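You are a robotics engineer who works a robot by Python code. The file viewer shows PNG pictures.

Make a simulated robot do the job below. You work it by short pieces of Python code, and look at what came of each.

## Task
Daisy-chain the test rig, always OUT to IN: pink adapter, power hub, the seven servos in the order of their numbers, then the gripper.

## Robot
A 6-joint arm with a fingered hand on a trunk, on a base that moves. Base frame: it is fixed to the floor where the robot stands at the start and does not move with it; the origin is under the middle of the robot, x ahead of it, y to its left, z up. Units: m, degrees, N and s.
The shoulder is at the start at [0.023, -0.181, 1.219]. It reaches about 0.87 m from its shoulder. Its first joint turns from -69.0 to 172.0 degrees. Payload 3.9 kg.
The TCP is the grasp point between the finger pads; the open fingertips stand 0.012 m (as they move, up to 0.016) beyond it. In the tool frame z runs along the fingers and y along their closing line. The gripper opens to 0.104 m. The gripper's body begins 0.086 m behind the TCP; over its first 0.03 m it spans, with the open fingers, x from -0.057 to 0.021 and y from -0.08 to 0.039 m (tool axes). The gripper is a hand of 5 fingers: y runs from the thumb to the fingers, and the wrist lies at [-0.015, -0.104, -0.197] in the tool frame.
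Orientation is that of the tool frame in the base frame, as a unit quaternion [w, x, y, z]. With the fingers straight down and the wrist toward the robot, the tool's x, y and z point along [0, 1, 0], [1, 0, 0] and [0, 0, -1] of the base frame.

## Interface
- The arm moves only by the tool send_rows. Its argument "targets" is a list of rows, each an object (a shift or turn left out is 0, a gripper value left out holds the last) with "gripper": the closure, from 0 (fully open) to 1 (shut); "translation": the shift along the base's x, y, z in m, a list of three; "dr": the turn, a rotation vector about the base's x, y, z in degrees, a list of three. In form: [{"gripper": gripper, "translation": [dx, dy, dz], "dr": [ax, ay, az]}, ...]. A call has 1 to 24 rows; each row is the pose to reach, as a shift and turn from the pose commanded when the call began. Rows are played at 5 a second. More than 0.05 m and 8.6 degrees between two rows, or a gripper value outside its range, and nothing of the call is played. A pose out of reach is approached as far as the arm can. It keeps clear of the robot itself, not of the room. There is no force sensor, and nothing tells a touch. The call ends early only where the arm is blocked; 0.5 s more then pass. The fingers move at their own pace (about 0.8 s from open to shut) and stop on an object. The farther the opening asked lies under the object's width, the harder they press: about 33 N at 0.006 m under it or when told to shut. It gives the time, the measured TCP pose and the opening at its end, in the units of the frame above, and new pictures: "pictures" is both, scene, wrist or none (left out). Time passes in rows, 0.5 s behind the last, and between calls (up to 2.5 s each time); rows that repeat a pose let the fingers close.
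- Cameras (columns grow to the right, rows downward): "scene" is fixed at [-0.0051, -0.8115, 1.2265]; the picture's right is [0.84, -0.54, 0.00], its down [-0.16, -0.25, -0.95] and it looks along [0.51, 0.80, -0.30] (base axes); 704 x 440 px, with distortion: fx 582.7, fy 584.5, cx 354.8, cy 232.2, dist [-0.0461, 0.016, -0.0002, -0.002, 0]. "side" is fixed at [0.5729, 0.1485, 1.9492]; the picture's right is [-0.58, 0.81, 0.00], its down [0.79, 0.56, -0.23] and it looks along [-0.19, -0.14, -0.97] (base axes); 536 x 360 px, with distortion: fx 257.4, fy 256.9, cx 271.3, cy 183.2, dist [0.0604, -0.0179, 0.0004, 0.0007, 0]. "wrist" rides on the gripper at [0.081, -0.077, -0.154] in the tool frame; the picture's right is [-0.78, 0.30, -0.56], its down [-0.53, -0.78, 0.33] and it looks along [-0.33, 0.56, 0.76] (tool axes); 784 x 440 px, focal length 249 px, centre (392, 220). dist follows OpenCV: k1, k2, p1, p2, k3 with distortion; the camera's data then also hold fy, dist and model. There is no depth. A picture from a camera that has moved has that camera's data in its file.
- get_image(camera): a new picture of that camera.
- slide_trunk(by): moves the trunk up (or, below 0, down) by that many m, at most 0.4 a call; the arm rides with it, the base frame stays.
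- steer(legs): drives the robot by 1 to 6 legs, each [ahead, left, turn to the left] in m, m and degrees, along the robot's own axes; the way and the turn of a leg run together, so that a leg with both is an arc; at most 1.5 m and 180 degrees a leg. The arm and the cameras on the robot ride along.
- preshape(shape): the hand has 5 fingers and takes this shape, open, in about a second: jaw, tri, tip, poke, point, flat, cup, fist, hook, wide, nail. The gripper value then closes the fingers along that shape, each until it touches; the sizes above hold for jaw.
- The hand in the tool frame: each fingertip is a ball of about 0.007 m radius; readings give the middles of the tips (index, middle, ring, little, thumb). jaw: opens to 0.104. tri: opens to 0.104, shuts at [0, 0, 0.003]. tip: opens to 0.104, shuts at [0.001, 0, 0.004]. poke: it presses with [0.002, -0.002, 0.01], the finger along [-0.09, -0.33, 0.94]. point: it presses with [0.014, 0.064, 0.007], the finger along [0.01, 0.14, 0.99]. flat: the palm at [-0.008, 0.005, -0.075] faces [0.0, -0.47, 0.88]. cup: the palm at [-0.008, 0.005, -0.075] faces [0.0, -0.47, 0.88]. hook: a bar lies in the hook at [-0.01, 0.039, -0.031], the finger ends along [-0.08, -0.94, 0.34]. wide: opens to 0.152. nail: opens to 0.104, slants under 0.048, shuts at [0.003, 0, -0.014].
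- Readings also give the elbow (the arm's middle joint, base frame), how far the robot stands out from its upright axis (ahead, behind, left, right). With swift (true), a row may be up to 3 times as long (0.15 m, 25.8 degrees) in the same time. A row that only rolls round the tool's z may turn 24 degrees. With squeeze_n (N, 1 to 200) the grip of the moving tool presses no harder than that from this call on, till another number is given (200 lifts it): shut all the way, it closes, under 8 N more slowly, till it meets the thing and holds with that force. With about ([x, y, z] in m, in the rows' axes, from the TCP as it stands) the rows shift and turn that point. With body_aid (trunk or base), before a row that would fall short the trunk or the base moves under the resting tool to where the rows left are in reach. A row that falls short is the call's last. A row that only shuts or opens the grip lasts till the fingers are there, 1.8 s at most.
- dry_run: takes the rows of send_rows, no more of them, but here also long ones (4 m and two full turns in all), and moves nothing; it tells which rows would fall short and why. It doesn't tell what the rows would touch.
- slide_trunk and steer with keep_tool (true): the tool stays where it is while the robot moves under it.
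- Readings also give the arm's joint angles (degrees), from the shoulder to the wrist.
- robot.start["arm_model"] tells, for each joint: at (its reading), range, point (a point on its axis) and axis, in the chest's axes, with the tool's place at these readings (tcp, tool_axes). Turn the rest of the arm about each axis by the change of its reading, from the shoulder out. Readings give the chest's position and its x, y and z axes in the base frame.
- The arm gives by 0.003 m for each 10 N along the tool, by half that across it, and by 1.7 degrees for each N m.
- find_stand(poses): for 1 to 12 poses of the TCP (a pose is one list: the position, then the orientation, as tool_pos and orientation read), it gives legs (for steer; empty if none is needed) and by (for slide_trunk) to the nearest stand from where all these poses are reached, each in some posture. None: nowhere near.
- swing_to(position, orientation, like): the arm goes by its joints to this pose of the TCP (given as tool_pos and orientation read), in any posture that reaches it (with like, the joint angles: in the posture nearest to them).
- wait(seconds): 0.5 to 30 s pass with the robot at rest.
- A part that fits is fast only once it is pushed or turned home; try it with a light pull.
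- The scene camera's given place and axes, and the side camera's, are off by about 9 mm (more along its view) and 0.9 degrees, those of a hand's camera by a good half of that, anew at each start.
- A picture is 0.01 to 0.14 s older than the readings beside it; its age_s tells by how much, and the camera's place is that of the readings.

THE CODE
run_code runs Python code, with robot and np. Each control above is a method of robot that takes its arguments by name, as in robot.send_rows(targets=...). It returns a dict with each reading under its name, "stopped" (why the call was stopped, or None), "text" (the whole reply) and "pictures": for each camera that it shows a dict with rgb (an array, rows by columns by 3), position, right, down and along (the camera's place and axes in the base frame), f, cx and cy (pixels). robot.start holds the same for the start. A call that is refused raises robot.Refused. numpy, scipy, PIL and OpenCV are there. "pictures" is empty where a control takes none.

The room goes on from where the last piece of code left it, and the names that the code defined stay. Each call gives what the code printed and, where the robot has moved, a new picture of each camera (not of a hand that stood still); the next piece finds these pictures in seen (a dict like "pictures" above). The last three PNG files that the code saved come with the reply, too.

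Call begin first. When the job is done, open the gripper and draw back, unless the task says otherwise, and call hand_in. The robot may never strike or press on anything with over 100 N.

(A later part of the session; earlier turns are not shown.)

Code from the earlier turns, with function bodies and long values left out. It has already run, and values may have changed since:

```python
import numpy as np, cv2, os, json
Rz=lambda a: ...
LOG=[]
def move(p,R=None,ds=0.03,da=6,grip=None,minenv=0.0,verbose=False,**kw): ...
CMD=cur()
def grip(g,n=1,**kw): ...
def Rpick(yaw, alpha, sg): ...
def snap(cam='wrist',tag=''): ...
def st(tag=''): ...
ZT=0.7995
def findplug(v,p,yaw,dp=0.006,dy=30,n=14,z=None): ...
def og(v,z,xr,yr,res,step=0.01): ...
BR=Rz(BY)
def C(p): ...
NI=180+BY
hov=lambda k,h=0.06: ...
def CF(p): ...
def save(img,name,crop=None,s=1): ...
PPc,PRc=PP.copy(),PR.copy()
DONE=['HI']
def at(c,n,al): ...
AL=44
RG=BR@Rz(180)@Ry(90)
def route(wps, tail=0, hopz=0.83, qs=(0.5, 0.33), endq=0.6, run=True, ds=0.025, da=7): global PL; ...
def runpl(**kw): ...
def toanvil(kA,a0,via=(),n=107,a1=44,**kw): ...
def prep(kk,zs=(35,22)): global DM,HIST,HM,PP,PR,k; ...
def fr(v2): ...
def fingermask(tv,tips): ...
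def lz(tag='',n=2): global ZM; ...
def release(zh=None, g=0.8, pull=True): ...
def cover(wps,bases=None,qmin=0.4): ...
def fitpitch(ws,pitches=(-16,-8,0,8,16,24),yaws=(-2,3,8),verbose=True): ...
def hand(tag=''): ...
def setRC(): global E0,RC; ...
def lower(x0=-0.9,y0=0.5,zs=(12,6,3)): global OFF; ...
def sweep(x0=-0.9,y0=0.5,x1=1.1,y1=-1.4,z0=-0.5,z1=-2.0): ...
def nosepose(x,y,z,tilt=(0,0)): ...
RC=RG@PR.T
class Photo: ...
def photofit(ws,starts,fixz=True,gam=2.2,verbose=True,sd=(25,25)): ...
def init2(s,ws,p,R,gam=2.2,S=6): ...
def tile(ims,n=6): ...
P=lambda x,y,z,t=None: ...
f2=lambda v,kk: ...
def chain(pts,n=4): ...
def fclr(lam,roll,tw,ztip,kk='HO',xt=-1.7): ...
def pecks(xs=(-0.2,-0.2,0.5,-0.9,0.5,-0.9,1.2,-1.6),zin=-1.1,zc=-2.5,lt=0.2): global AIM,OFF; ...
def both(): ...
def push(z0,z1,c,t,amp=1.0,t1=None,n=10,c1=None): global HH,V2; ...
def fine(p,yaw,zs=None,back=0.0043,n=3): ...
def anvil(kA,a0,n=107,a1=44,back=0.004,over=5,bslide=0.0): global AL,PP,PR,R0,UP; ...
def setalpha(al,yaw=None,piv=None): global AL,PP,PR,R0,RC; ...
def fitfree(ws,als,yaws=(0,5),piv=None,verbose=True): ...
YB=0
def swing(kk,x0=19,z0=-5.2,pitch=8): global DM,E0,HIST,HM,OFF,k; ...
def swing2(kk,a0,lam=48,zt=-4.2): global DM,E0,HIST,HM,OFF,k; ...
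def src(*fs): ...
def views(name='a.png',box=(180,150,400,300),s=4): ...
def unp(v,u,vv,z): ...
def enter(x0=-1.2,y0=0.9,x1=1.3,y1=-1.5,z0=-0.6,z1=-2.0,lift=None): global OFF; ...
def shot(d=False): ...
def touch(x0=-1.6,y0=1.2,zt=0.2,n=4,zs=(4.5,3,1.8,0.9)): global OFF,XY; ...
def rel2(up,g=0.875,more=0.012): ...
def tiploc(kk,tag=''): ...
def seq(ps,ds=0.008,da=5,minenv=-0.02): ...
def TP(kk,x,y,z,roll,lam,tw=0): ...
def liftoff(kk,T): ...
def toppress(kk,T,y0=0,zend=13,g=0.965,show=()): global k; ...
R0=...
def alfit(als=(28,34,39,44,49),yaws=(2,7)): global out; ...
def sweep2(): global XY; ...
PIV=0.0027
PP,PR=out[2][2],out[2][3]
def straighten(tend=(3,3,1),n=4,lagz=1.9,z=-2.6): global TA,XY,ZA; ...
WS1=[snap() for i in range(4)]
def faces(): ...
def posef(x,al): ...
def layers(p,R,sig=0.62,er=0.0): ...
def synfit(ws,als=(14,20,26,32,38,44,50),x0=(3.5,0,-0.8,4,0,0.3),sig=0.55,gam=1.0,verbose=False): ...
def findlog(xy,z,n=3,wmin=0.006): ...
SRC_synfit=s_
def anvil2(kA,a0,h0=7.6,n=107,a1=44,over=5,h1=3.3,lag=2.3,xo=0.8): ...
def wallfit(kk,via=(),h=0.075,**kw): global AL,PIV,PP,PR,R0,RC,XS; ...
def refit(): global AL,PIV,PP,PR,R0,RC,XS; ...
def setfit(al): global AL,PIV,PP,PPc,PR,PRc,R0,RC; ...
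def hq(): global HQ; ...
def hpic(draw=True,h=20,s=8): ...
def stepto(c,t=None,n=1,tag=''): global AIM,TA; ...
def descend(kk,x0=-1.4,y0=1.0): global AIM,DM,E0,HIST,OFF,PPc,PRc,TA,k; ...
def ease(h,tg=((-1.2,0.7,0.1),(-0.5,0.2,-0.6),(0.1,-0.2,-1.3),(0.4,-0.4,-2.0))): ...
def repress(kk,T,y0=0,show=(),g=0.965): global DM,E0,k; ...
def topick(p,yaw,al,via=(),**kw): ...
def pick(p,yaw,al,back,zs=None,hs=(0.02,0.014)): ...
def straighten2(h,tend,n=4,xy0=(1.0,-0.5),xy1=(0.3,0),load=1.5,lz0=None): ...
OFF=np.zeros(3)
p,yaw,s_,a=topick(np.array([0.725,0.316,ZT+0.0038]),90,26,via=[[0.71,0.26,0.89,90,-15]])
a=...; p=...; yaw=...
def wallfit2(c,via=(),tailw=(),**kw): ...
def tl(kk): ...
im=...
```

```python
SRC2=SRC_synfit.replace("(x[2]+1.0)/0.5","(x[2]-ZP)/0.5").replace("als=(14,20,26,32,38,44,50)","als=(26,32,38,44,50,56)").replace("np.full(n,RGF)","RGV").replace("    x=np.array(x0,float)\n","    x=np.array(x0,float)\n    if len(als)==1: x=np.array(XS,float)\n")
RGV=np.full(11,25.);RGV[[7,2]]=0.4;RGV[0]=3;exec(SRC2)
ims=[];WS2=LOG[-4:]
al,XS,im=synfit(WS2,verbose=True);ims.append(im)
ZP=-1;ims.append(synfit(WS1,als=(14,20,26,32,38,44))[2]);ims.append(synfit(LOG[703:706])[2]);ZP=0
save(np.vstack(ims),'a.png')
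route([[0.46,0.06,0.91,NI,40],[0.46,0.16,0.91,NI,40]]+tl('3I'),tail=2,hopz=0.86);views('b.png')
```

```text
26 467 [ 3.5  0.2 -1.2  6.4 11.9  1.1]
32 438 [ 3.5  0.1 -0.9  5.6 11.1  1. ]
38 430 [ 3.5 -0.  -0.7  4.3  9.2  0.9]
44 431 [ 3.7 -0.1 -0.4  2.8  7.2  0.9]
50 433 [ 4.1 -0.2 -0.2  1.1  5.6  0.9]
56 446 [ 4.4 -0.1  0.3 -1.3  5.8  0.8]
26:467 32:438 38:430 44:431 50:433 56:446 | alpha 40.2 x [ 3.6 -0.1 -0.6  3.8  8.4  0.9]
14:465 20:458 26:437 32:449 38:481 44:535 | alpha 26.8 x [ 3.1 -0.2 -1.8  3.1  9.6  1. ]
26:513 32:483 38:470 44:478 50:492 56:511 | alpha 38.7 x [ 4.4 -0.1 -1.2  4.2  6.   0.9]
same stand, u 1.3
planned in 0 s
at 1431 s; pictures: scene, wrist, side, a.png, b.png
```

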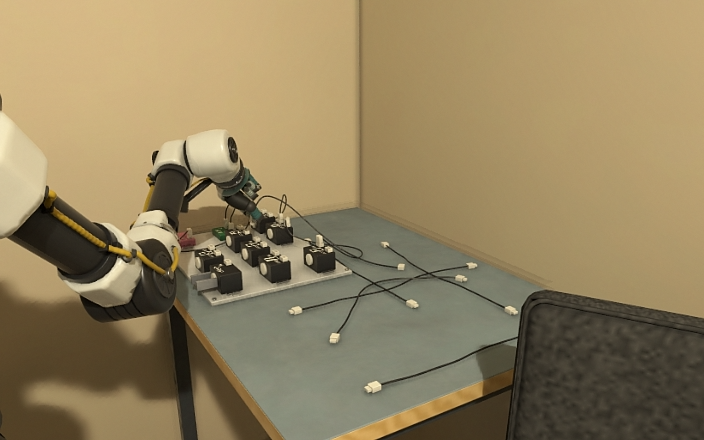

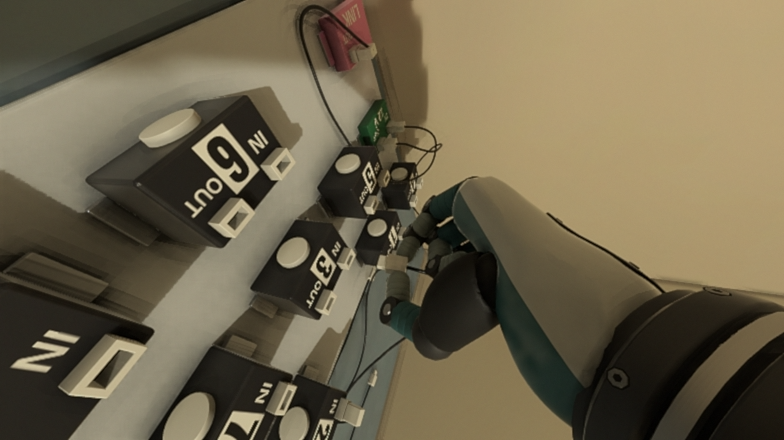

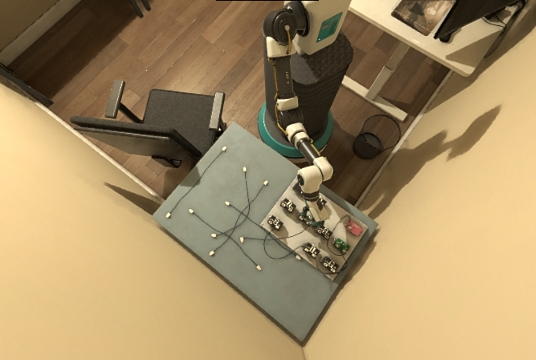

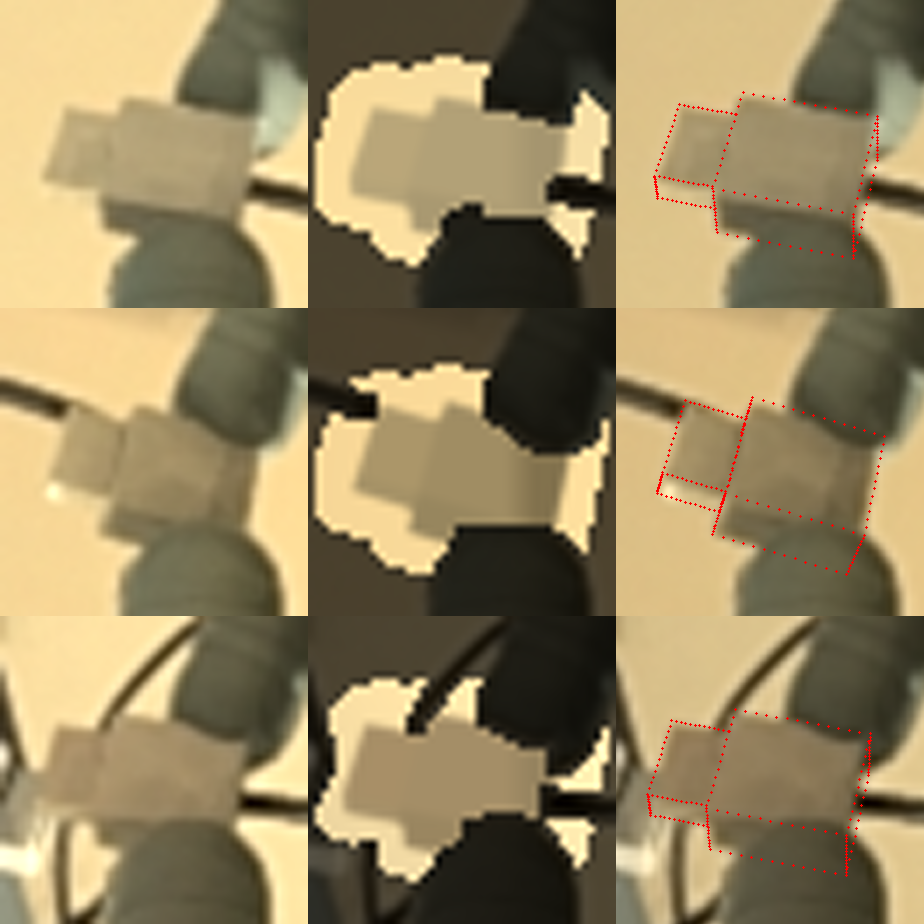

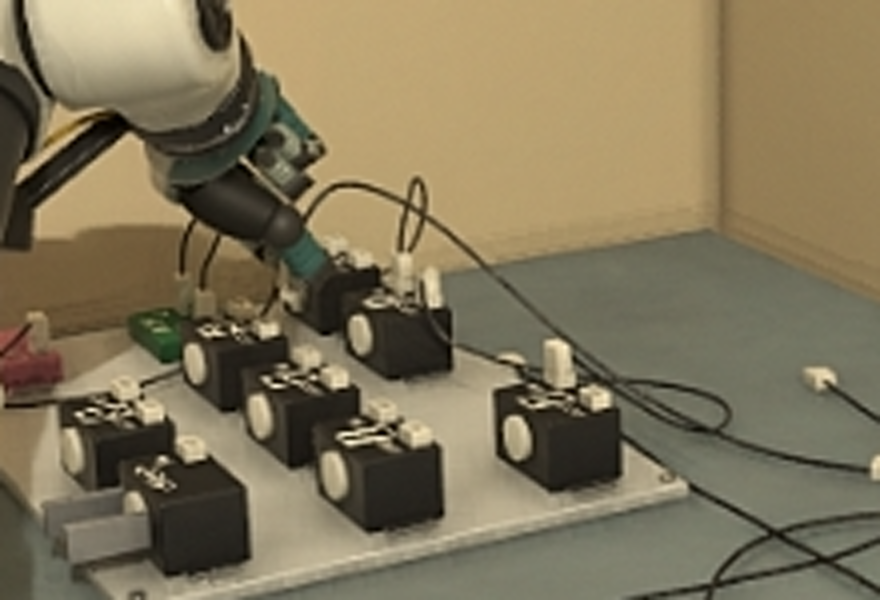

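```python
RGV=np.full(11,25.);RGV[[8,3]]=0.4;RGV[0]=3
def usefit(al,x):
    global PP,PR,R0,AL,RC,PIV,PPc,PRc
    AL=al;R0=Rpick(0,al,1).T;x=np.array(x);x[4]=np.clip(x[4],0,4.5);PP,PR=posef(x,al);PIV=x[0]/1000;RC=Rz(YB)@RG@PR.T;PPc,PRc=PP,PR
ZP=-1;synfit(WS1,als=(14,20,26,32,38,44));synfit(LOG[703:706]);ZP=0
al,XS,im=synfit(WS2,verbose=True);save(im,'b.png');usefit(al,XS)
TI=(6,20,0);h=descend('3I');a=np.vstack([hpic(),hpic(False)])
h,im=ease(h);save(np.hstack([a,im]),'a.png',s=0.9)
```

```text
14:354 20:337 26:307 32:310 38:339 44:398 | alpha 28.4 x [ 3.1  0.  -1.7  4.1  5.2  0.9]
26:454 32:420 38:405 44:412 50:427 56:447 | alpha 39.0 x [ 4.4 -0.2 -1.3  4.9  3.9  0.9]
26 340 [ 3.6  0.1 -1.1  8.2  6.1  1.2]
32 291 [ 3.5  0.  -0.9  7.1  5.4  1. ]
38 260 [ 3.6 -0.2 -0.8  5.8  4.3  0.9]
44 262 [ 3.6 -0.2 -0.3  4.1  3.1  0.8]
50 281 [ 3.9 -0.1 -0.   1.9  2.1  0.8]
56 307 [ 4.5 -0.2 -0.1 -0.8  1.8  0.7]
26:340 32:291 38:260 44:262 50:281 56:307 | alpha 40.6 x [ 3.6 -0.2 -0.6  5.1  3.8  0.9]
loc e [-0.1 -1.9 -0.9] d [ 0.2  0.2 -0.   0.1 -0.   0.1] (83, 103, array([0.1 , 0.07, 0.12, 0.07, 0.08, 0.04]))
 aim [-1.4  1.   9. ] hand [-1.05  1.67  8.7 ] lag [ 0.4  0.6 -0.3] 79 0.0063
 aim [-1.7  0.5  5.9] hand [-1.62  1.22  5.15] lag [ 0.1  0.7 -0.8] 72 0.0063
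 aim [-1.5  0.3  4.1] hand [-0.67  0.96  3.53] lag [ 0.8  0.6 -0.6] 75 0.0063
 aim [-2.1  0.3  2.4] hand [-2.31  1.17  1.98] lag [-0.2  0.8 -0.4] 71 0.0063
 aim [-1.4  0.2  2.2] hand [-1.64  0.57  1.6 ] lag [-0.2  0.3 -0.6] 71 0.0063
 aim [-1.   0.3  0.7] hand [-0.5   0.31  0.58] lag [ 0.5 -0.1 -0.1] 81 0.0063
 aim [-0.6 -0.  -0.2] hand [-0.54  0.77 -0.26] lag [ 0.1  0.7 -0. ] 74 0.0063
 aim [ 0.  -0.6 -0.9] hand [ 0.34  0.53 -0.74] lag [0.3 1.1 0.2] 74 0.0063
 aim [ 0.2 -1.1 -1.6] hand [ 0.02  0.   -1.  ] lag [-0.2  1.   0.6] 76 0.0063
at 1439 s; pictures: scene, wrist, side, b.png, a.png
```

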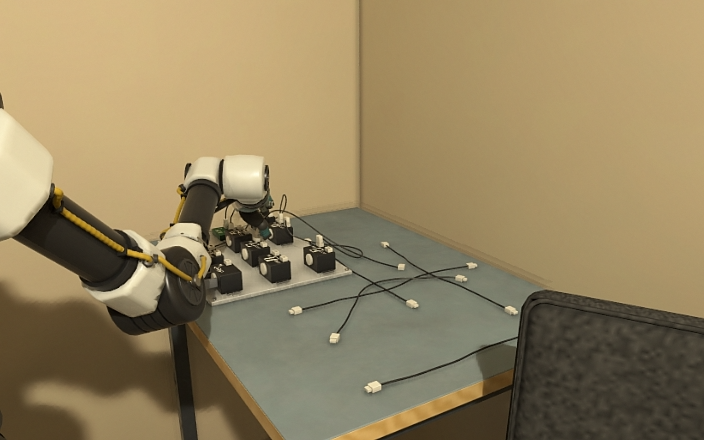

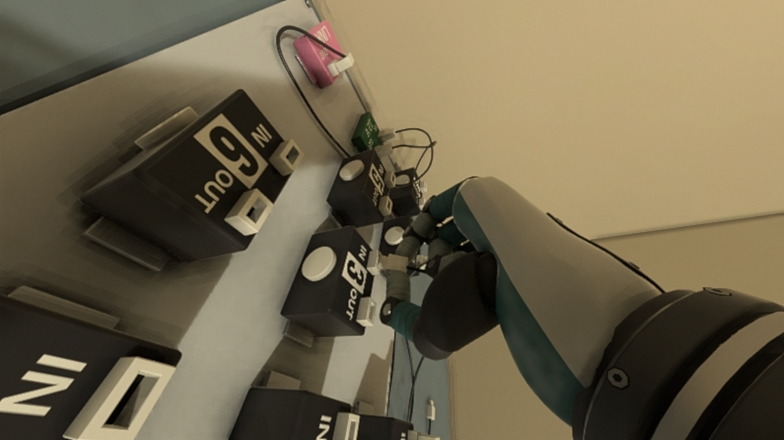

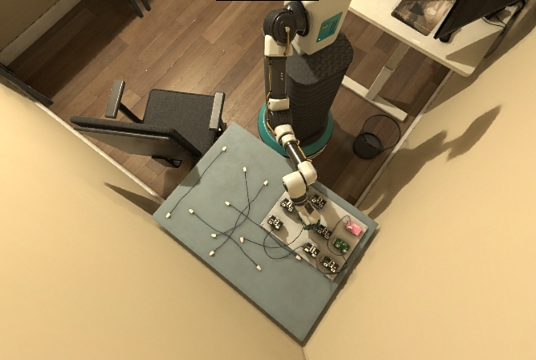

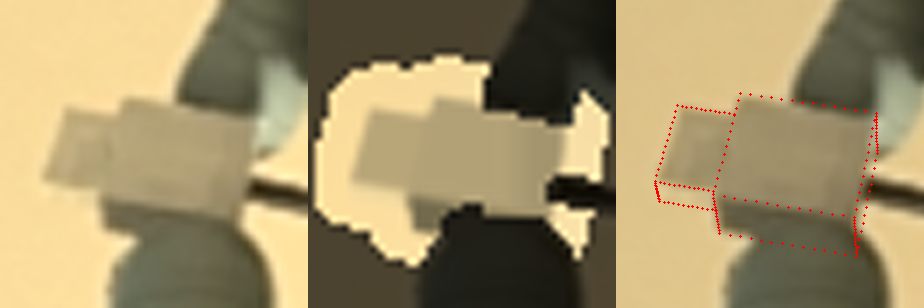

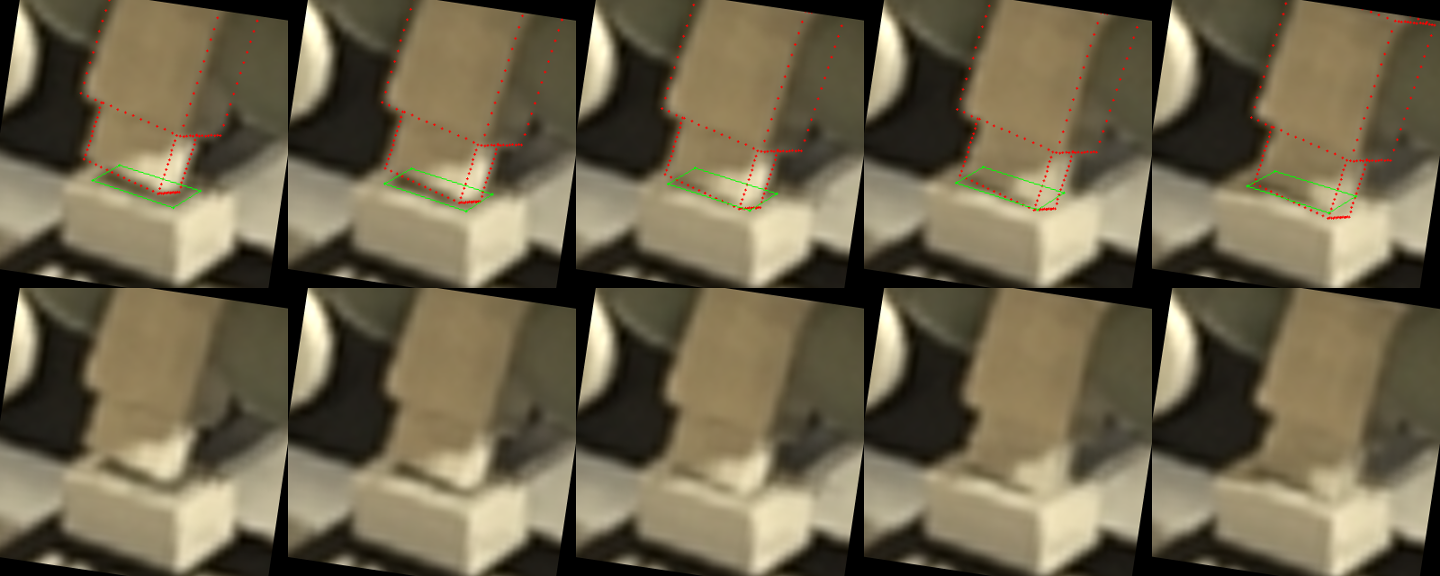

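```python
h,im=straighten2(h,(1,2,0),xy0=(0.8,-0.4),xy1=(0.1,0),lz0=-0.3);save(im,'a.png',s=0.9)
```

```text
aim [ 1.  -1.5 -2.5] hand [ 0.97  0.02 -1.96] lag [-0.   1.5  0.5] 79 0.0071
 aim [ 0.9 -1.7 -3.5] hand [ 2.06 -0.52 -2.56] lag [1.2 1.3 0.8] 75 0.0069
 aim [ 0.3 -1.7 -4.1] hand [ 1.52 -0.46 -2.72] lag [1.2 1.2 1.3] 60 0.0067
 aim [-0.4 -1.4 -4.2] hand [ 0.91 -0.41 -2.68] lag [1.3 1.  1.5] 64 0.0066
 aim [-1.  -1.1 -4.3] hand [ 0.59 -0.13 -2.17] lag [1.5 1.  2.2] 69 0.0066
at 1444 s; pictures: scene, wrist, side, a.png
```

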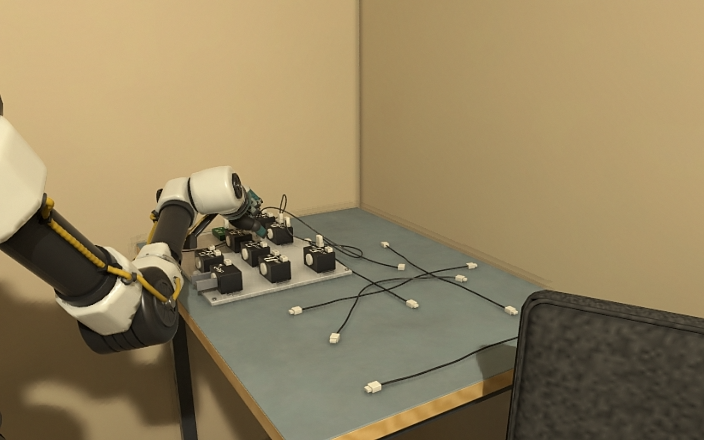

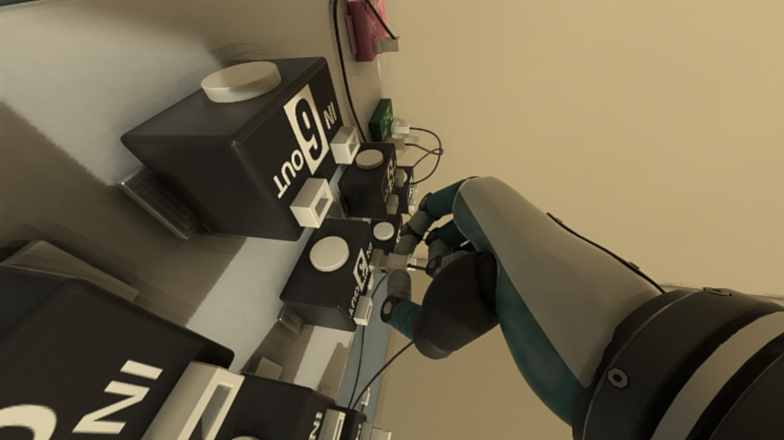

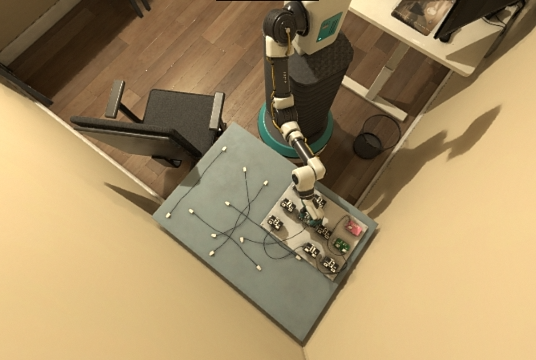

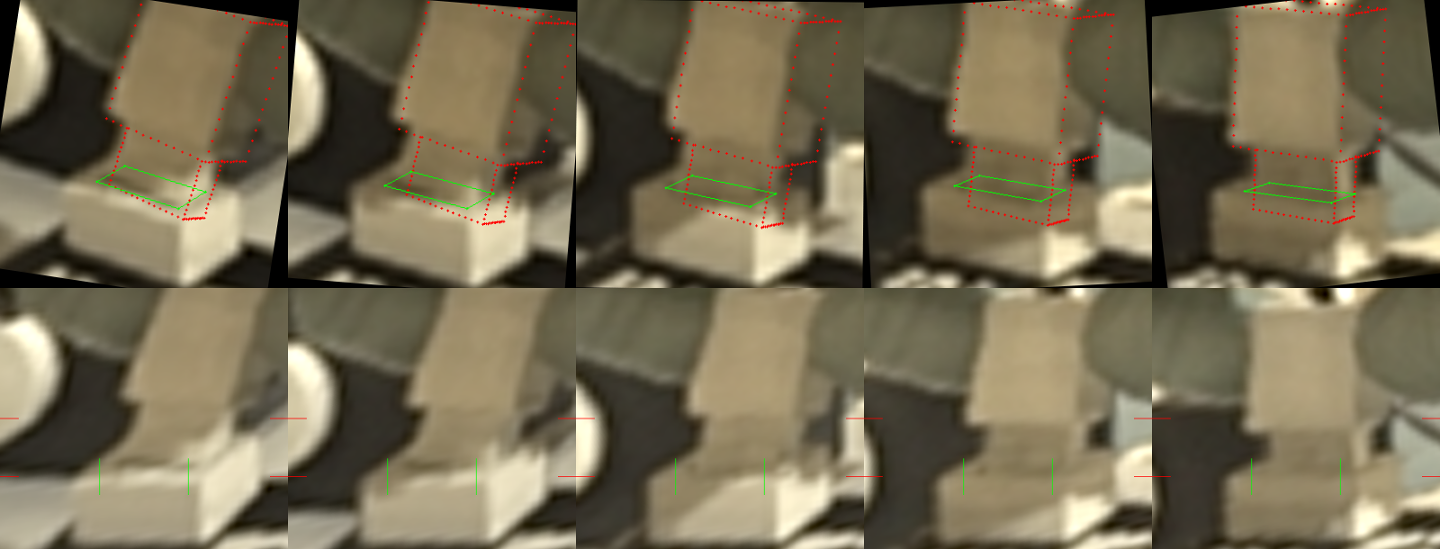

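```python
def drive(h,zs=(-7.5,-10.5,-13,-15),tgt=(-0.8,0),t1=None,nb=None):
    global AIM,TA,OFF
    grip(1.0,2,squeeze_n=21);OFF=np.zeros(3);ims=[];ims2=[];t1=TA if t1 is None else t1
    for z in zs:
        c=AIM[:2]+0.9*np.clip(np.array(tgt)-h[:2],-1.5,1.5)
        ims.append(push(AIM[2],z,AIM[:2],TA,amp=1.1,t1=t1,c1=c,n=10)[:,40:380]);AIM=np.r_[c,z];TA=t1;h=HH
        if nb: ims2.append(f2(V2,nb)[:,40:380])
    return h,(np.vstack([np.hstack(ims),np.hstack(ims2)]) if nb else np.hstack(ims))
h,im=drive(h,t1=(0,1,0));save(im,'a.png')
```

```text
push -7.5 lag [2.  0.8 3.9] hand [-0.23 -0.15 -3.57] (60, 76) [0.11 0.11 0.11] 0.0061
push -10.5 lag [2.1 0.5 6.2] hand [-0.64 -0.29 -4.3 ] (54, 69) [0.13 0.13 0.12] 0.006
push -13.0 lag [2.2 0.4 7.8] hand [-0.68 -0.14 -5.23] (49, 64) [0.12 0.14 0.12] 0.006
push -15.0 lag [2.3 0.4 8. ] hand [-0.62  0.05 -7.07] (47, 60) [0.12 0.13 0.13] 0.006
at 1454 s; pictures: scene, wrist, side, a.png
```

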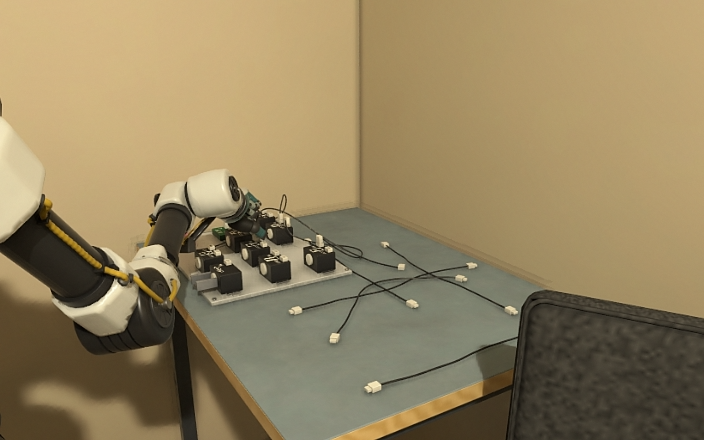

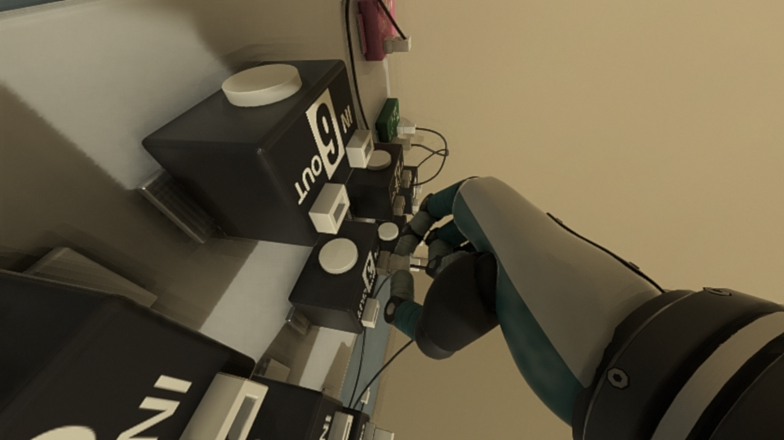

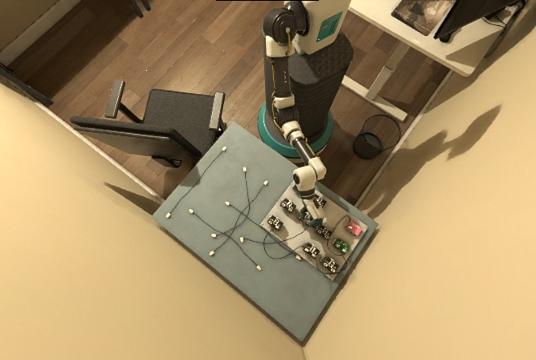

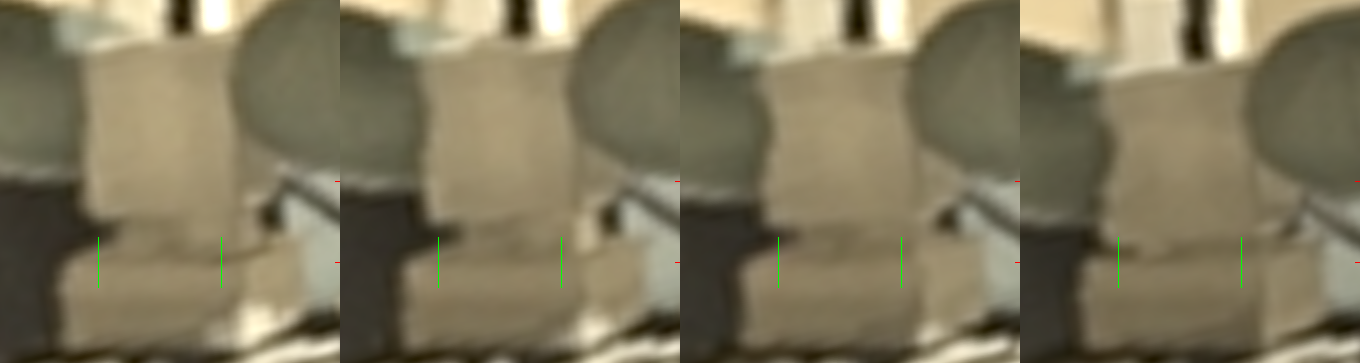

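```python
h,im=drive(h,zs=(-16,),tgt=(-0.8,-0.6),t1=(4,1,0))
rel2(0.0075,g=0.86,more=0.014);move(CMD[0]+BR@[-0.015,0,0.012],ds=0.008,minenv=-0.02);h=hq();save(np.hstack([im,f2(HQ['v'],'3I'),f2(HQ['v'],'2I')]),'a.png');print(DONE)
s_=CF(robot.get_image(camera='scene')['pictures']['scene']);print(unp(s_,401,267,ZT+0.004));views('b.png',box=(280,200,500,350))
```

```text
push -16.0 lag [2.2 1.4 7.4] hand [-0.96  0.38 -8.67] (39, 51) [0.16 0.17 0.19] 0.0056
['HI', 'LO', '1I', 'HO', '1O', '2I', '3I']
[0.6415 0.0361 0.8035]
at 1461 s; pictures: scene, wrist, side, a.png, b.png
```

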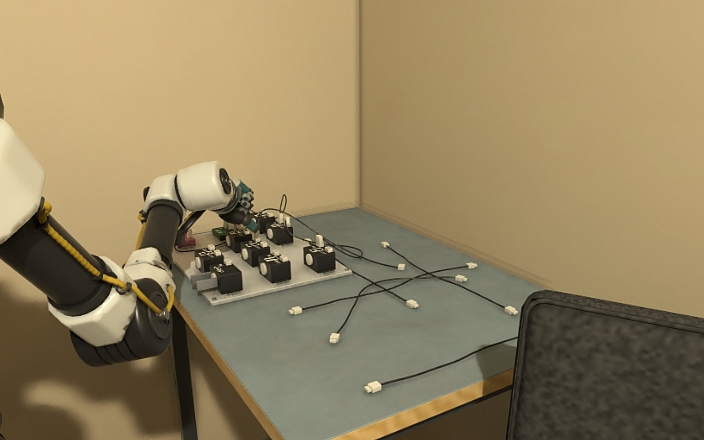

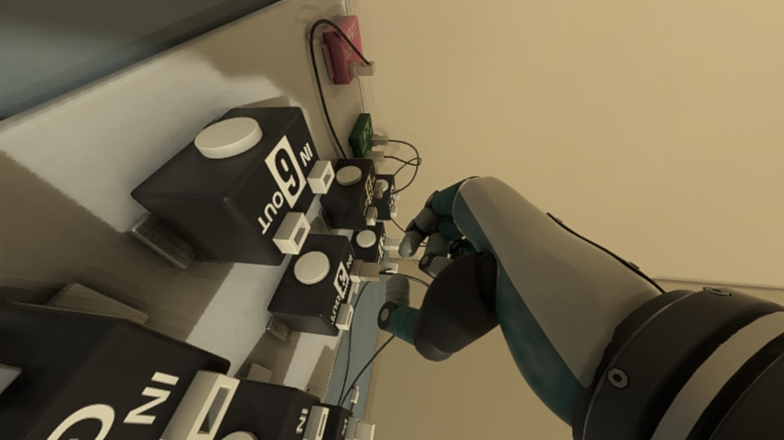

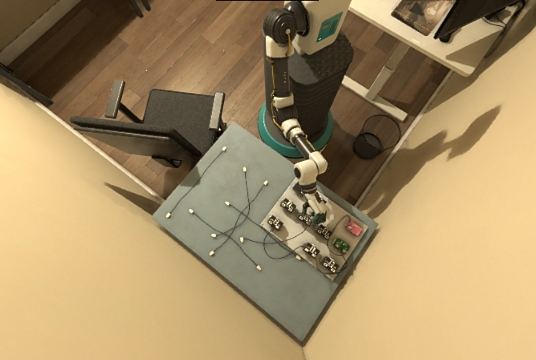

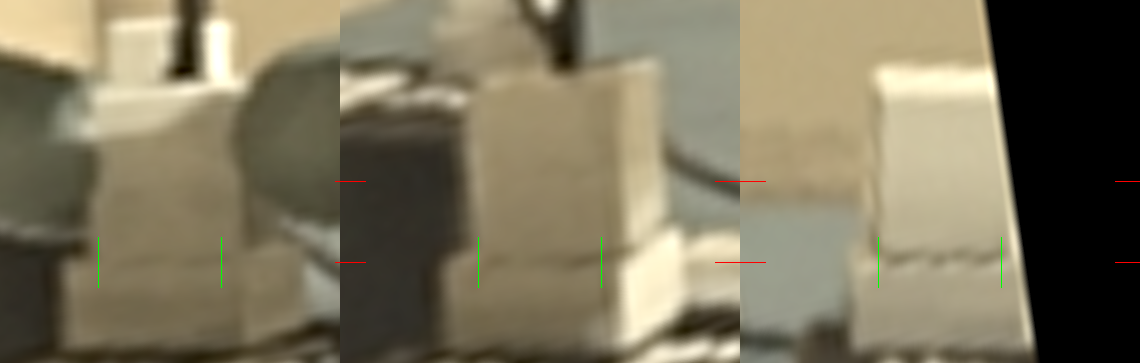

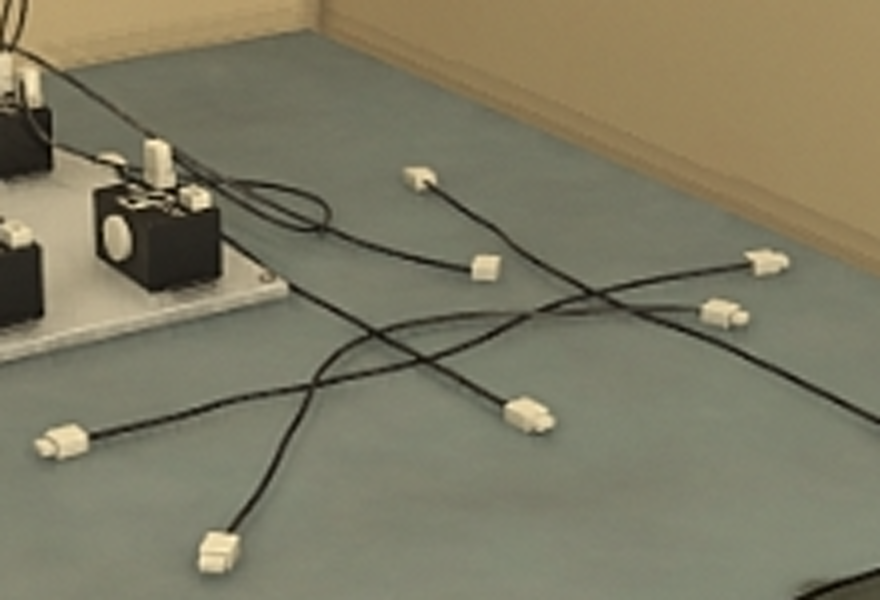

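```python
def survey(p,via=(),n=90,th=-10,z=0.88,tailw=None,r=0.08):
    grip(0.77,1);tailw=[[p[0],p[1],0.807,n,-26]] if tailw is None else tailw
    c=np.array(p[:2])-Rz(n)[:2,0]*0.02
    route(list(via)+[[*c,z,n,th]]+tailw,tail=len(tailw),hopz=0.88)
    v=C(snap());x0,y0=np.round(p[0],2),np.round(p[1],2);return v,og(v,ZT+0.005,(x0-r,x0+r),(y0-r,y0+r),0.00022)
v,im=survey((0.641,0.036),via=[[0.39,0.22,0.96,175,35],[0.52,0.12,0.98,130,5]],n=80);save(im,'a.png')
```

```text
base [-0.24 -0.22 65.1   1.17] poses 0 4 u 1.3 [ 39.  12.  78.  -4. -56. -46.] [ 51.  16.  78.   1. -80. -30.]
base [-0.17 -0.19 65.03  1.17] poses 4 18 u 1.3 [ 42.  12.  97.  -3. -90. -27.] [ 28.  42.  63.  15. -54.  74.]
planned in 6 s
hop to [-0.162 -0.188 65.1    1.169] want [-0.168 -0.187 65.028  1.17 ] u 0.94 tool moved [ 0.7  0.1 -1.1] q [ 42.  11.  98.  -4. -91. -28.]
at 1471 s; pictures: scene, wrist, side, a.png
```

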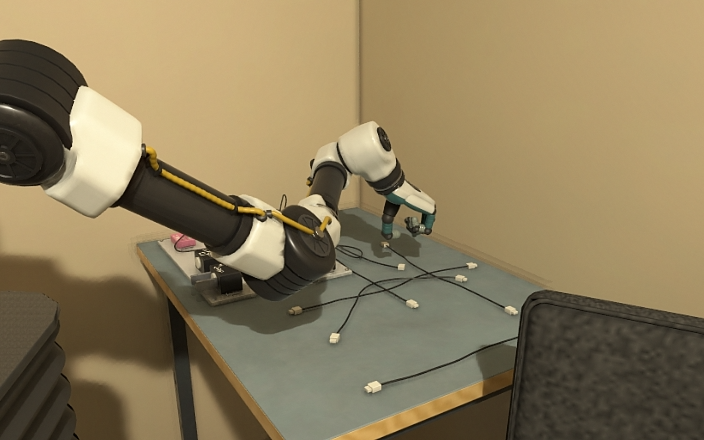

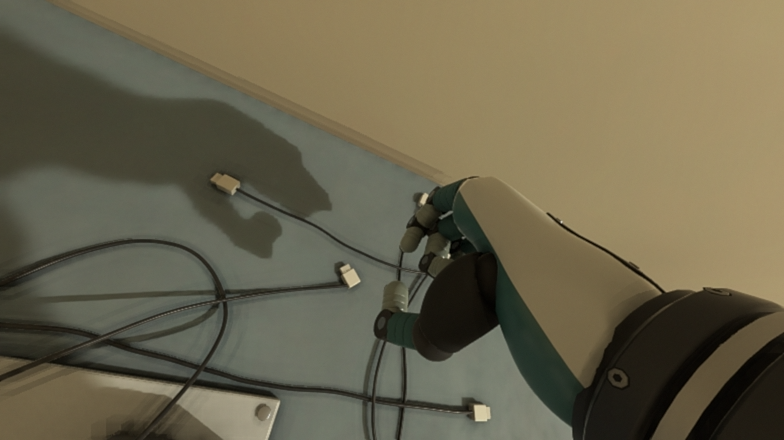

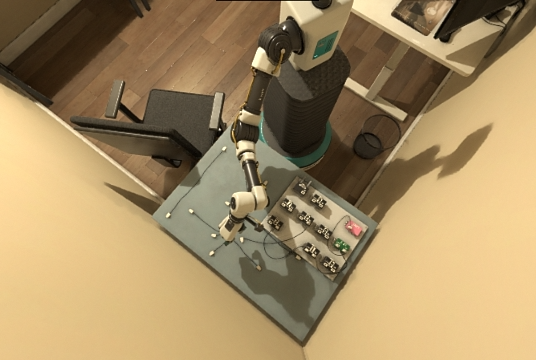

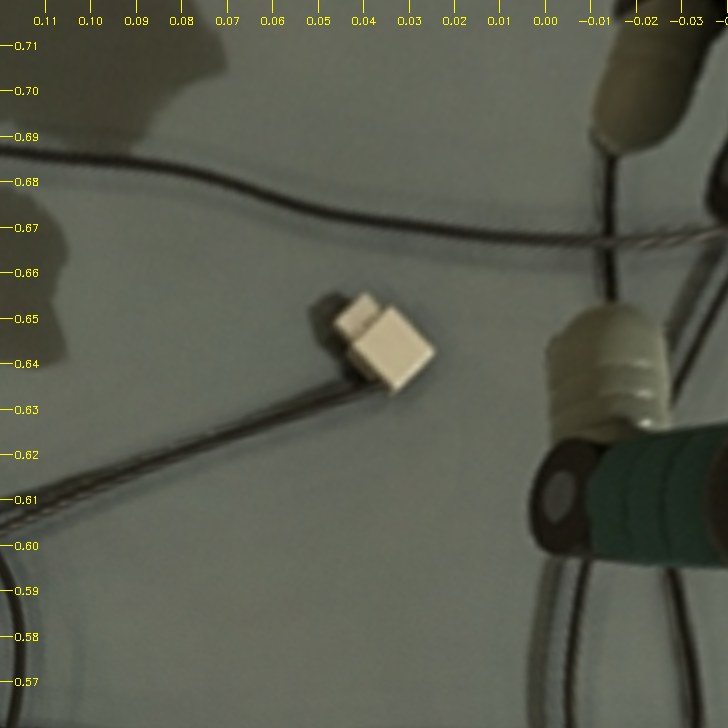

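```python
p,yaw,s_=findplug(v,np.array([0.643,0.034,ZT+0.0038]),42,0.003,15);print(p,yaw,s_)
p,yaw,s_,a=topick(p,yaw,26)
if s_>25:
    p,yaw,im=pick(p,yaw,26,0.0027);a=np.hstack([a,im])
save(a,'a.png')
```

```text
[0.6426 0.0339 0.8033] 42.975593681786016 45.12354397329075
base [-0.16 -0.19 65.1   1.17] poses 0 8 u 0.13 [ 36.  43.  68.  10. -78.  63.] [ 41.  33.  57. -14. -78. 106.]
planned in 3 s
[0.6438 0.0332 0.8033] 43.6 27
plug [0.6419 0.0344 0.8033] 44.0 spread [0.01 0.17 0.  ] scores [42, 54] bias [-1.   1.9 -0.9]
down dp [-0.3 -0.5  1.2] w 0.0241 [0.0034, 0.0178, -0.014] [0.0021, -0.0206, -0.0149]
tip mid rel plug [-2.8 -1.1  5.1] 44.4 56
shut dp [-0.9 -2.6  1.7] w 0.0088 [0.0028, 0.0111, -0.0133] [0.003, -0.0123, -0.0164]
up dp [ 0.1 -1.4  0.6] w 0.0071 [0.0041, 0.01, -0.0129] [0.0029, -0.0128, -0.015]
at 1481 s; pictures: scene, wrist, side, a.png
```

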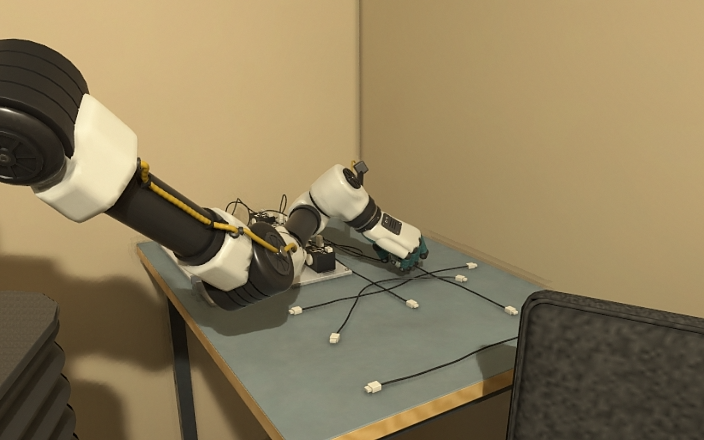

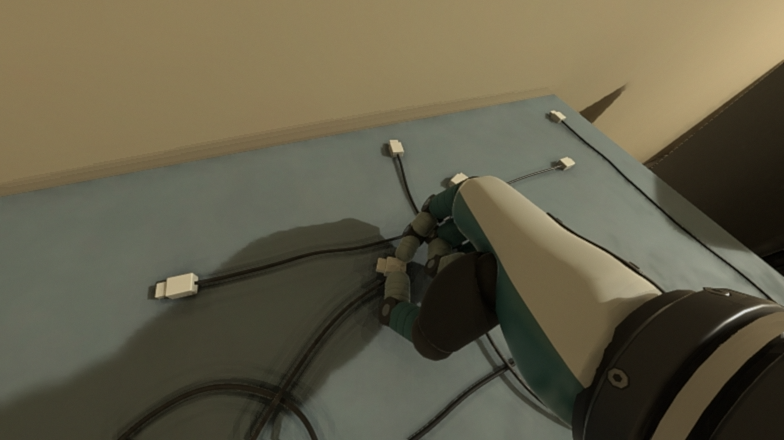

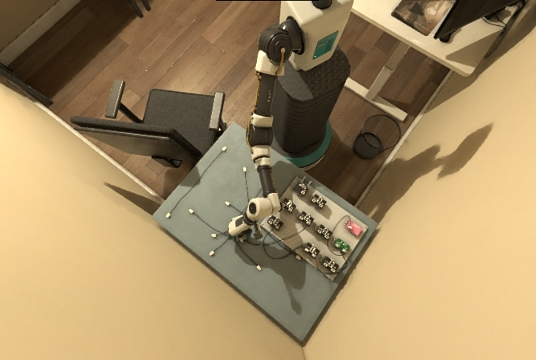

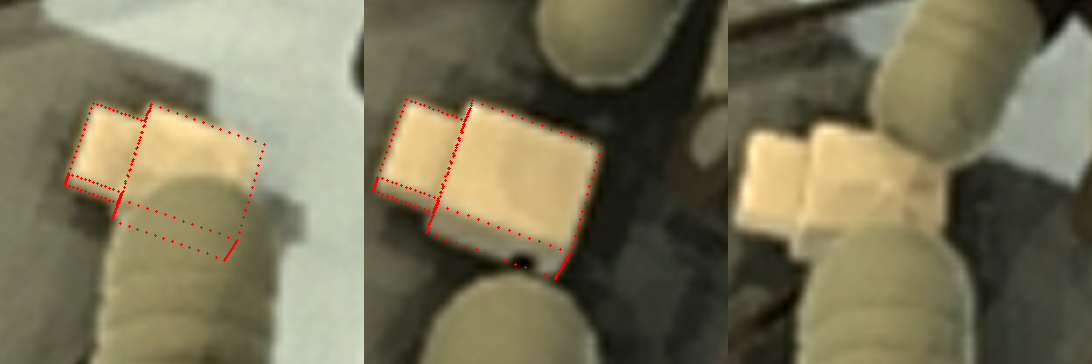

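```python
toanvil('2O',26,via=[[0.635,0.04,0.87,50,-26],[0.56,0.07,0.895,85,-26]],n=89);st()
im=anvil2('2O',26,h0=7.4,n=89,h1=3.9,lag=1.6,over=3,xo=1.5);save(im,'a.png')
```

```text
same stand, u 0.6
planned in 0 s
 dp [-3.3 -2.6  1.5] w 0.0071 [0.0041, 0.01, -0.0129] [0.0029, -0.0128, -0.015]
loc e [-0.  -0.9  1.7] d [ 1.2 -1.2 -0.2 -0.   0.   0. ] (65, 78, array([0.1 , 0.13, 0.35, 0.07, 0.11, 0.03]))
loc e [-0.5 -1.7  0.4] d [ 1.3 -0.9  0.2  0.   0.   0.1] (71, 83, array([0.09, 0.12, 0.31, 0.07, 0.09, 0.03]))
loc e [-0.1 -1.8  4.8] d [ 1.2  0.1 -0.8  0.   0.   0.1] (91, 110, array([0.08, 0.14, 0.33, 0.06, 0.08, 0.03]))
tip mid over rim [ 0.2 -2.   8. ] lag 3.8 0.0082
loc e [ 0.1 -1.6  6.5] d [ 0.1 -0.6  0.  -0.1  0.2  0.1] (93, 112, array([0.1 , 0.18, 0.46, 0.09, 0.13, 0.03]))
tip mid over rim [ 0.4 -1.9  5.9] lag 5.5 0.0087
lifted dp [-0.7 -0.7  1.3] w 0.0066 [0.0042, 0.0099, -0.0129] [0.0029, -0.0132, -0.0155]
at 1494 s; pictures: scene, wrist, side, a.png
```

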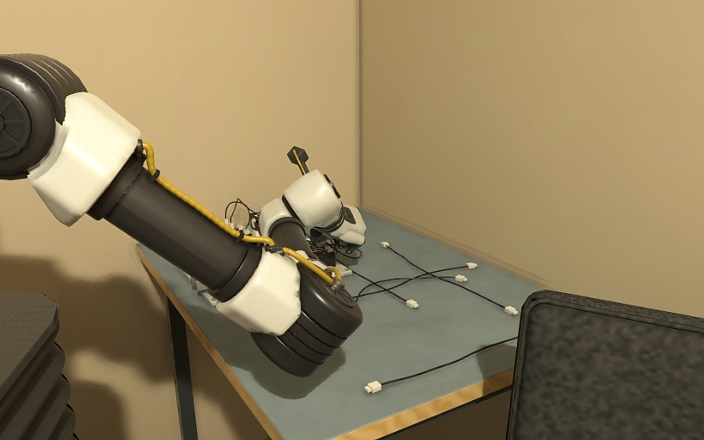

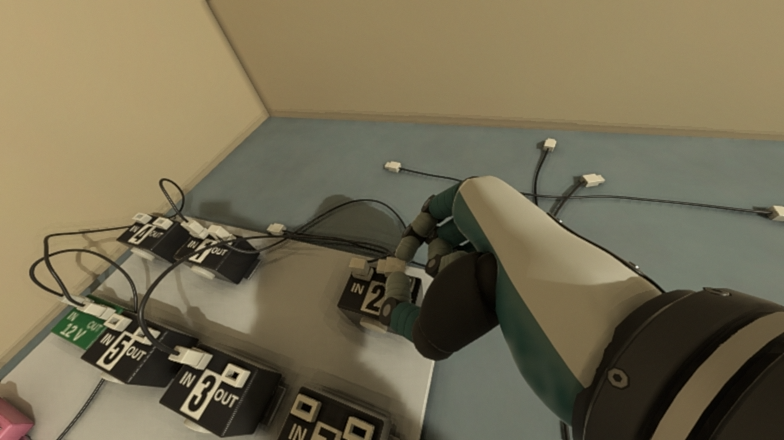

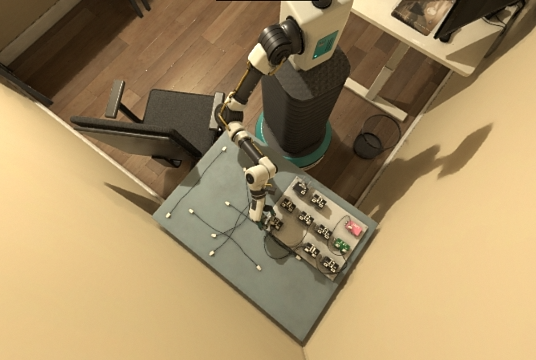

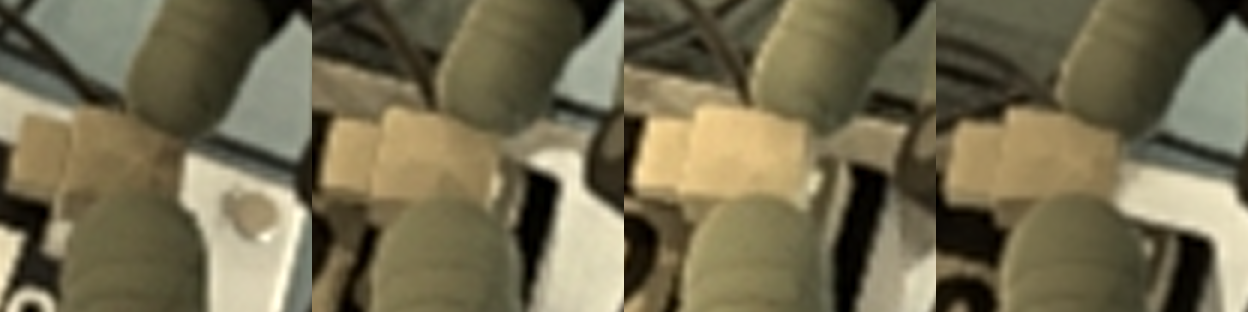

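```python
ZP=-2.0
im=wallfit2((0.51,0.075,0.935),via=[[0.515,0.08,0.90,100,-35],[0.515,0.07,0.92,145,5]],tailw=tl('2O'));save(im,'a.png',s=1.4);views('b.png',box=(240,170,460,320))
```

```text
same stand, u 1.07
planned in 0 s
hover dp [-0.6 -2.7 -0.2] w 0.0066 [0.0042, 0.0099, -0.0129] [0.0029, -0.0132, -0.0155]
26:553 32:422 38:396 44:360 50:326 56:407 | alpha 48.8 x [ 4.7  0.5 -3.   7.1  2.1  0.8]
at 1501 s; pictures: scene, wrist, side, a.png, b.png
```

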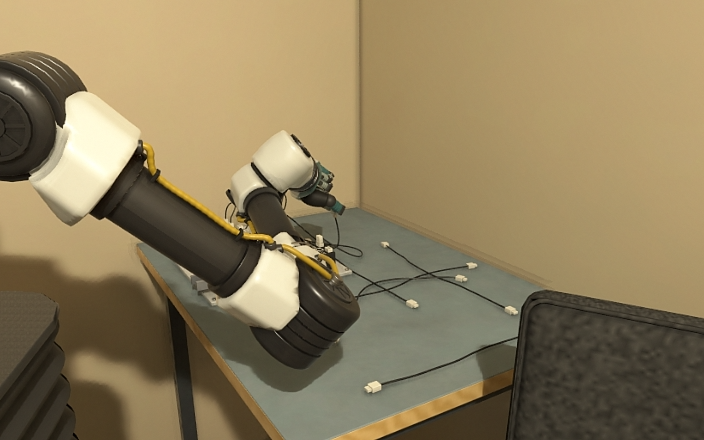

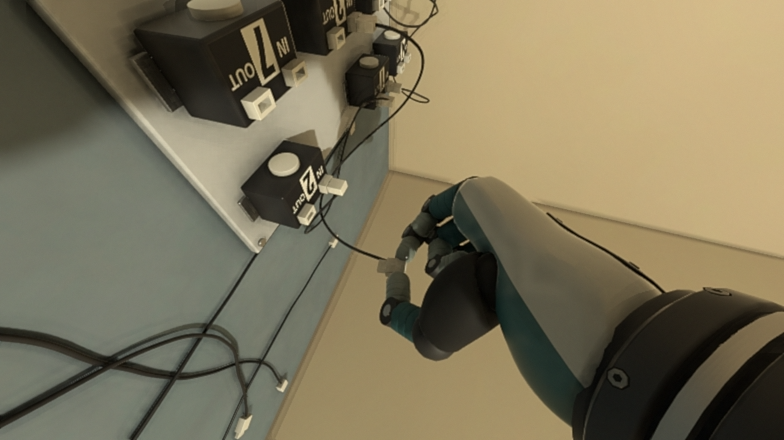

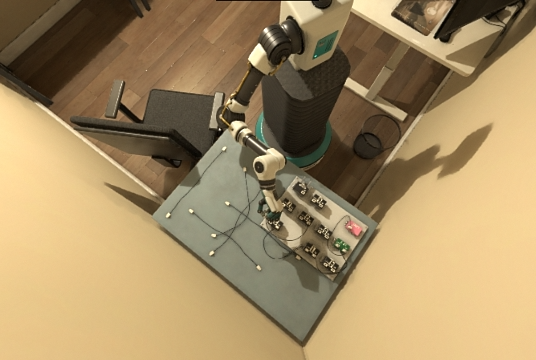

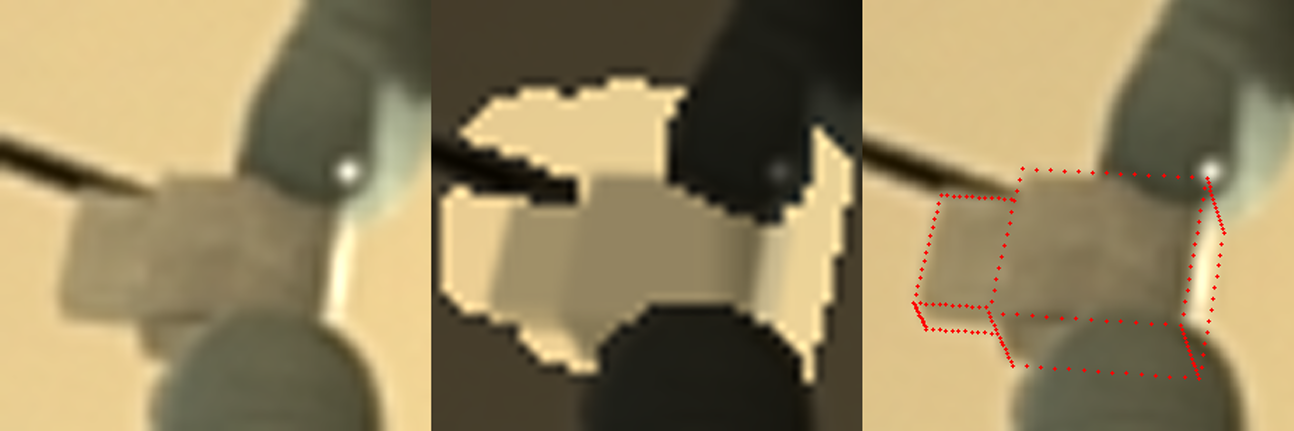

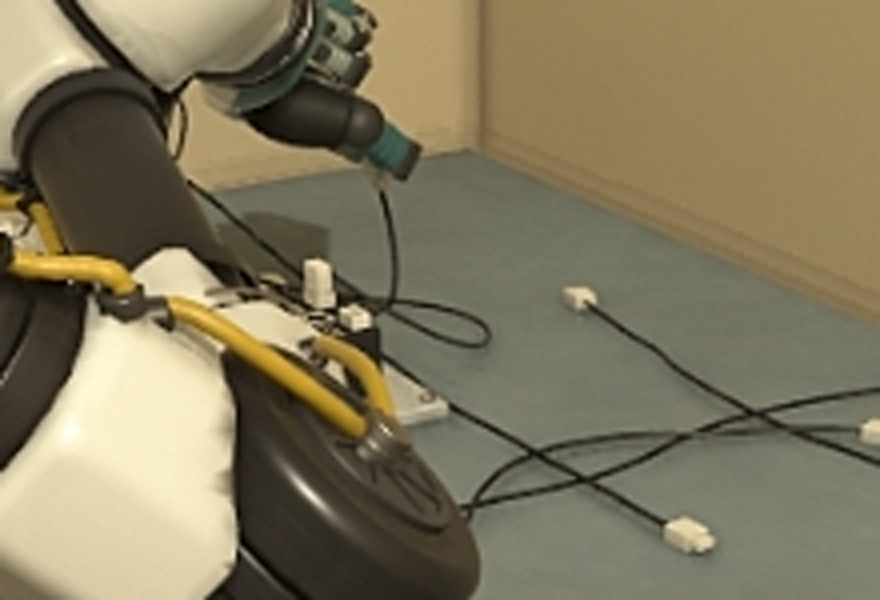

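```python
usefit(47.5,XS);TI=(5,20,1)
move(*at(hov('2O',0.035)+[0.012,-0.008,0],NI,-35),ds=0.015,minenv=-0.005)
h=descend('2O');save(np.hstack([hpic(),hpic(False),cv2.resize(f2(HQ['v'],'2I'),(353,320))]),'a.png',s=1.2)
```

```text
loc e [-0.8 -1.7  1.2] d [ 1.3 -1.6  0.6  0.1  0.  -0. ] (113, 140, array([0.12, 0.2 , 0.24, 0.06, 0.08, 0.04]))
 aim [-1.4  1.   9. ] hand [-1.45  1.8   8.71] lag [-0.   0.8 -0.3] 109 0.0066
 aim [-1.4  0.4  5.9] hand [-1.91  0.96  5.65] lag [-0.5  0.6 -0.3] 102 0.0066
 aim [-1.   0.4  3.6] hand [-0.9   0.55  3.01] lag [ 0.1  0.2 -0.6] 114 0.0066
 aim [-1.4  0.7  2.4] hand [-1.93  1.12  2.03] lag [-0.6  0.4 -0.4] 96 0.0066
 aim [-1.   0.7  2.2] hand [-1.05  0.83  1.58] lag [-0.   0.2 -0.6] 103 0.0066
at 1508 s; pictures: scene, wrist, side, a.png
```

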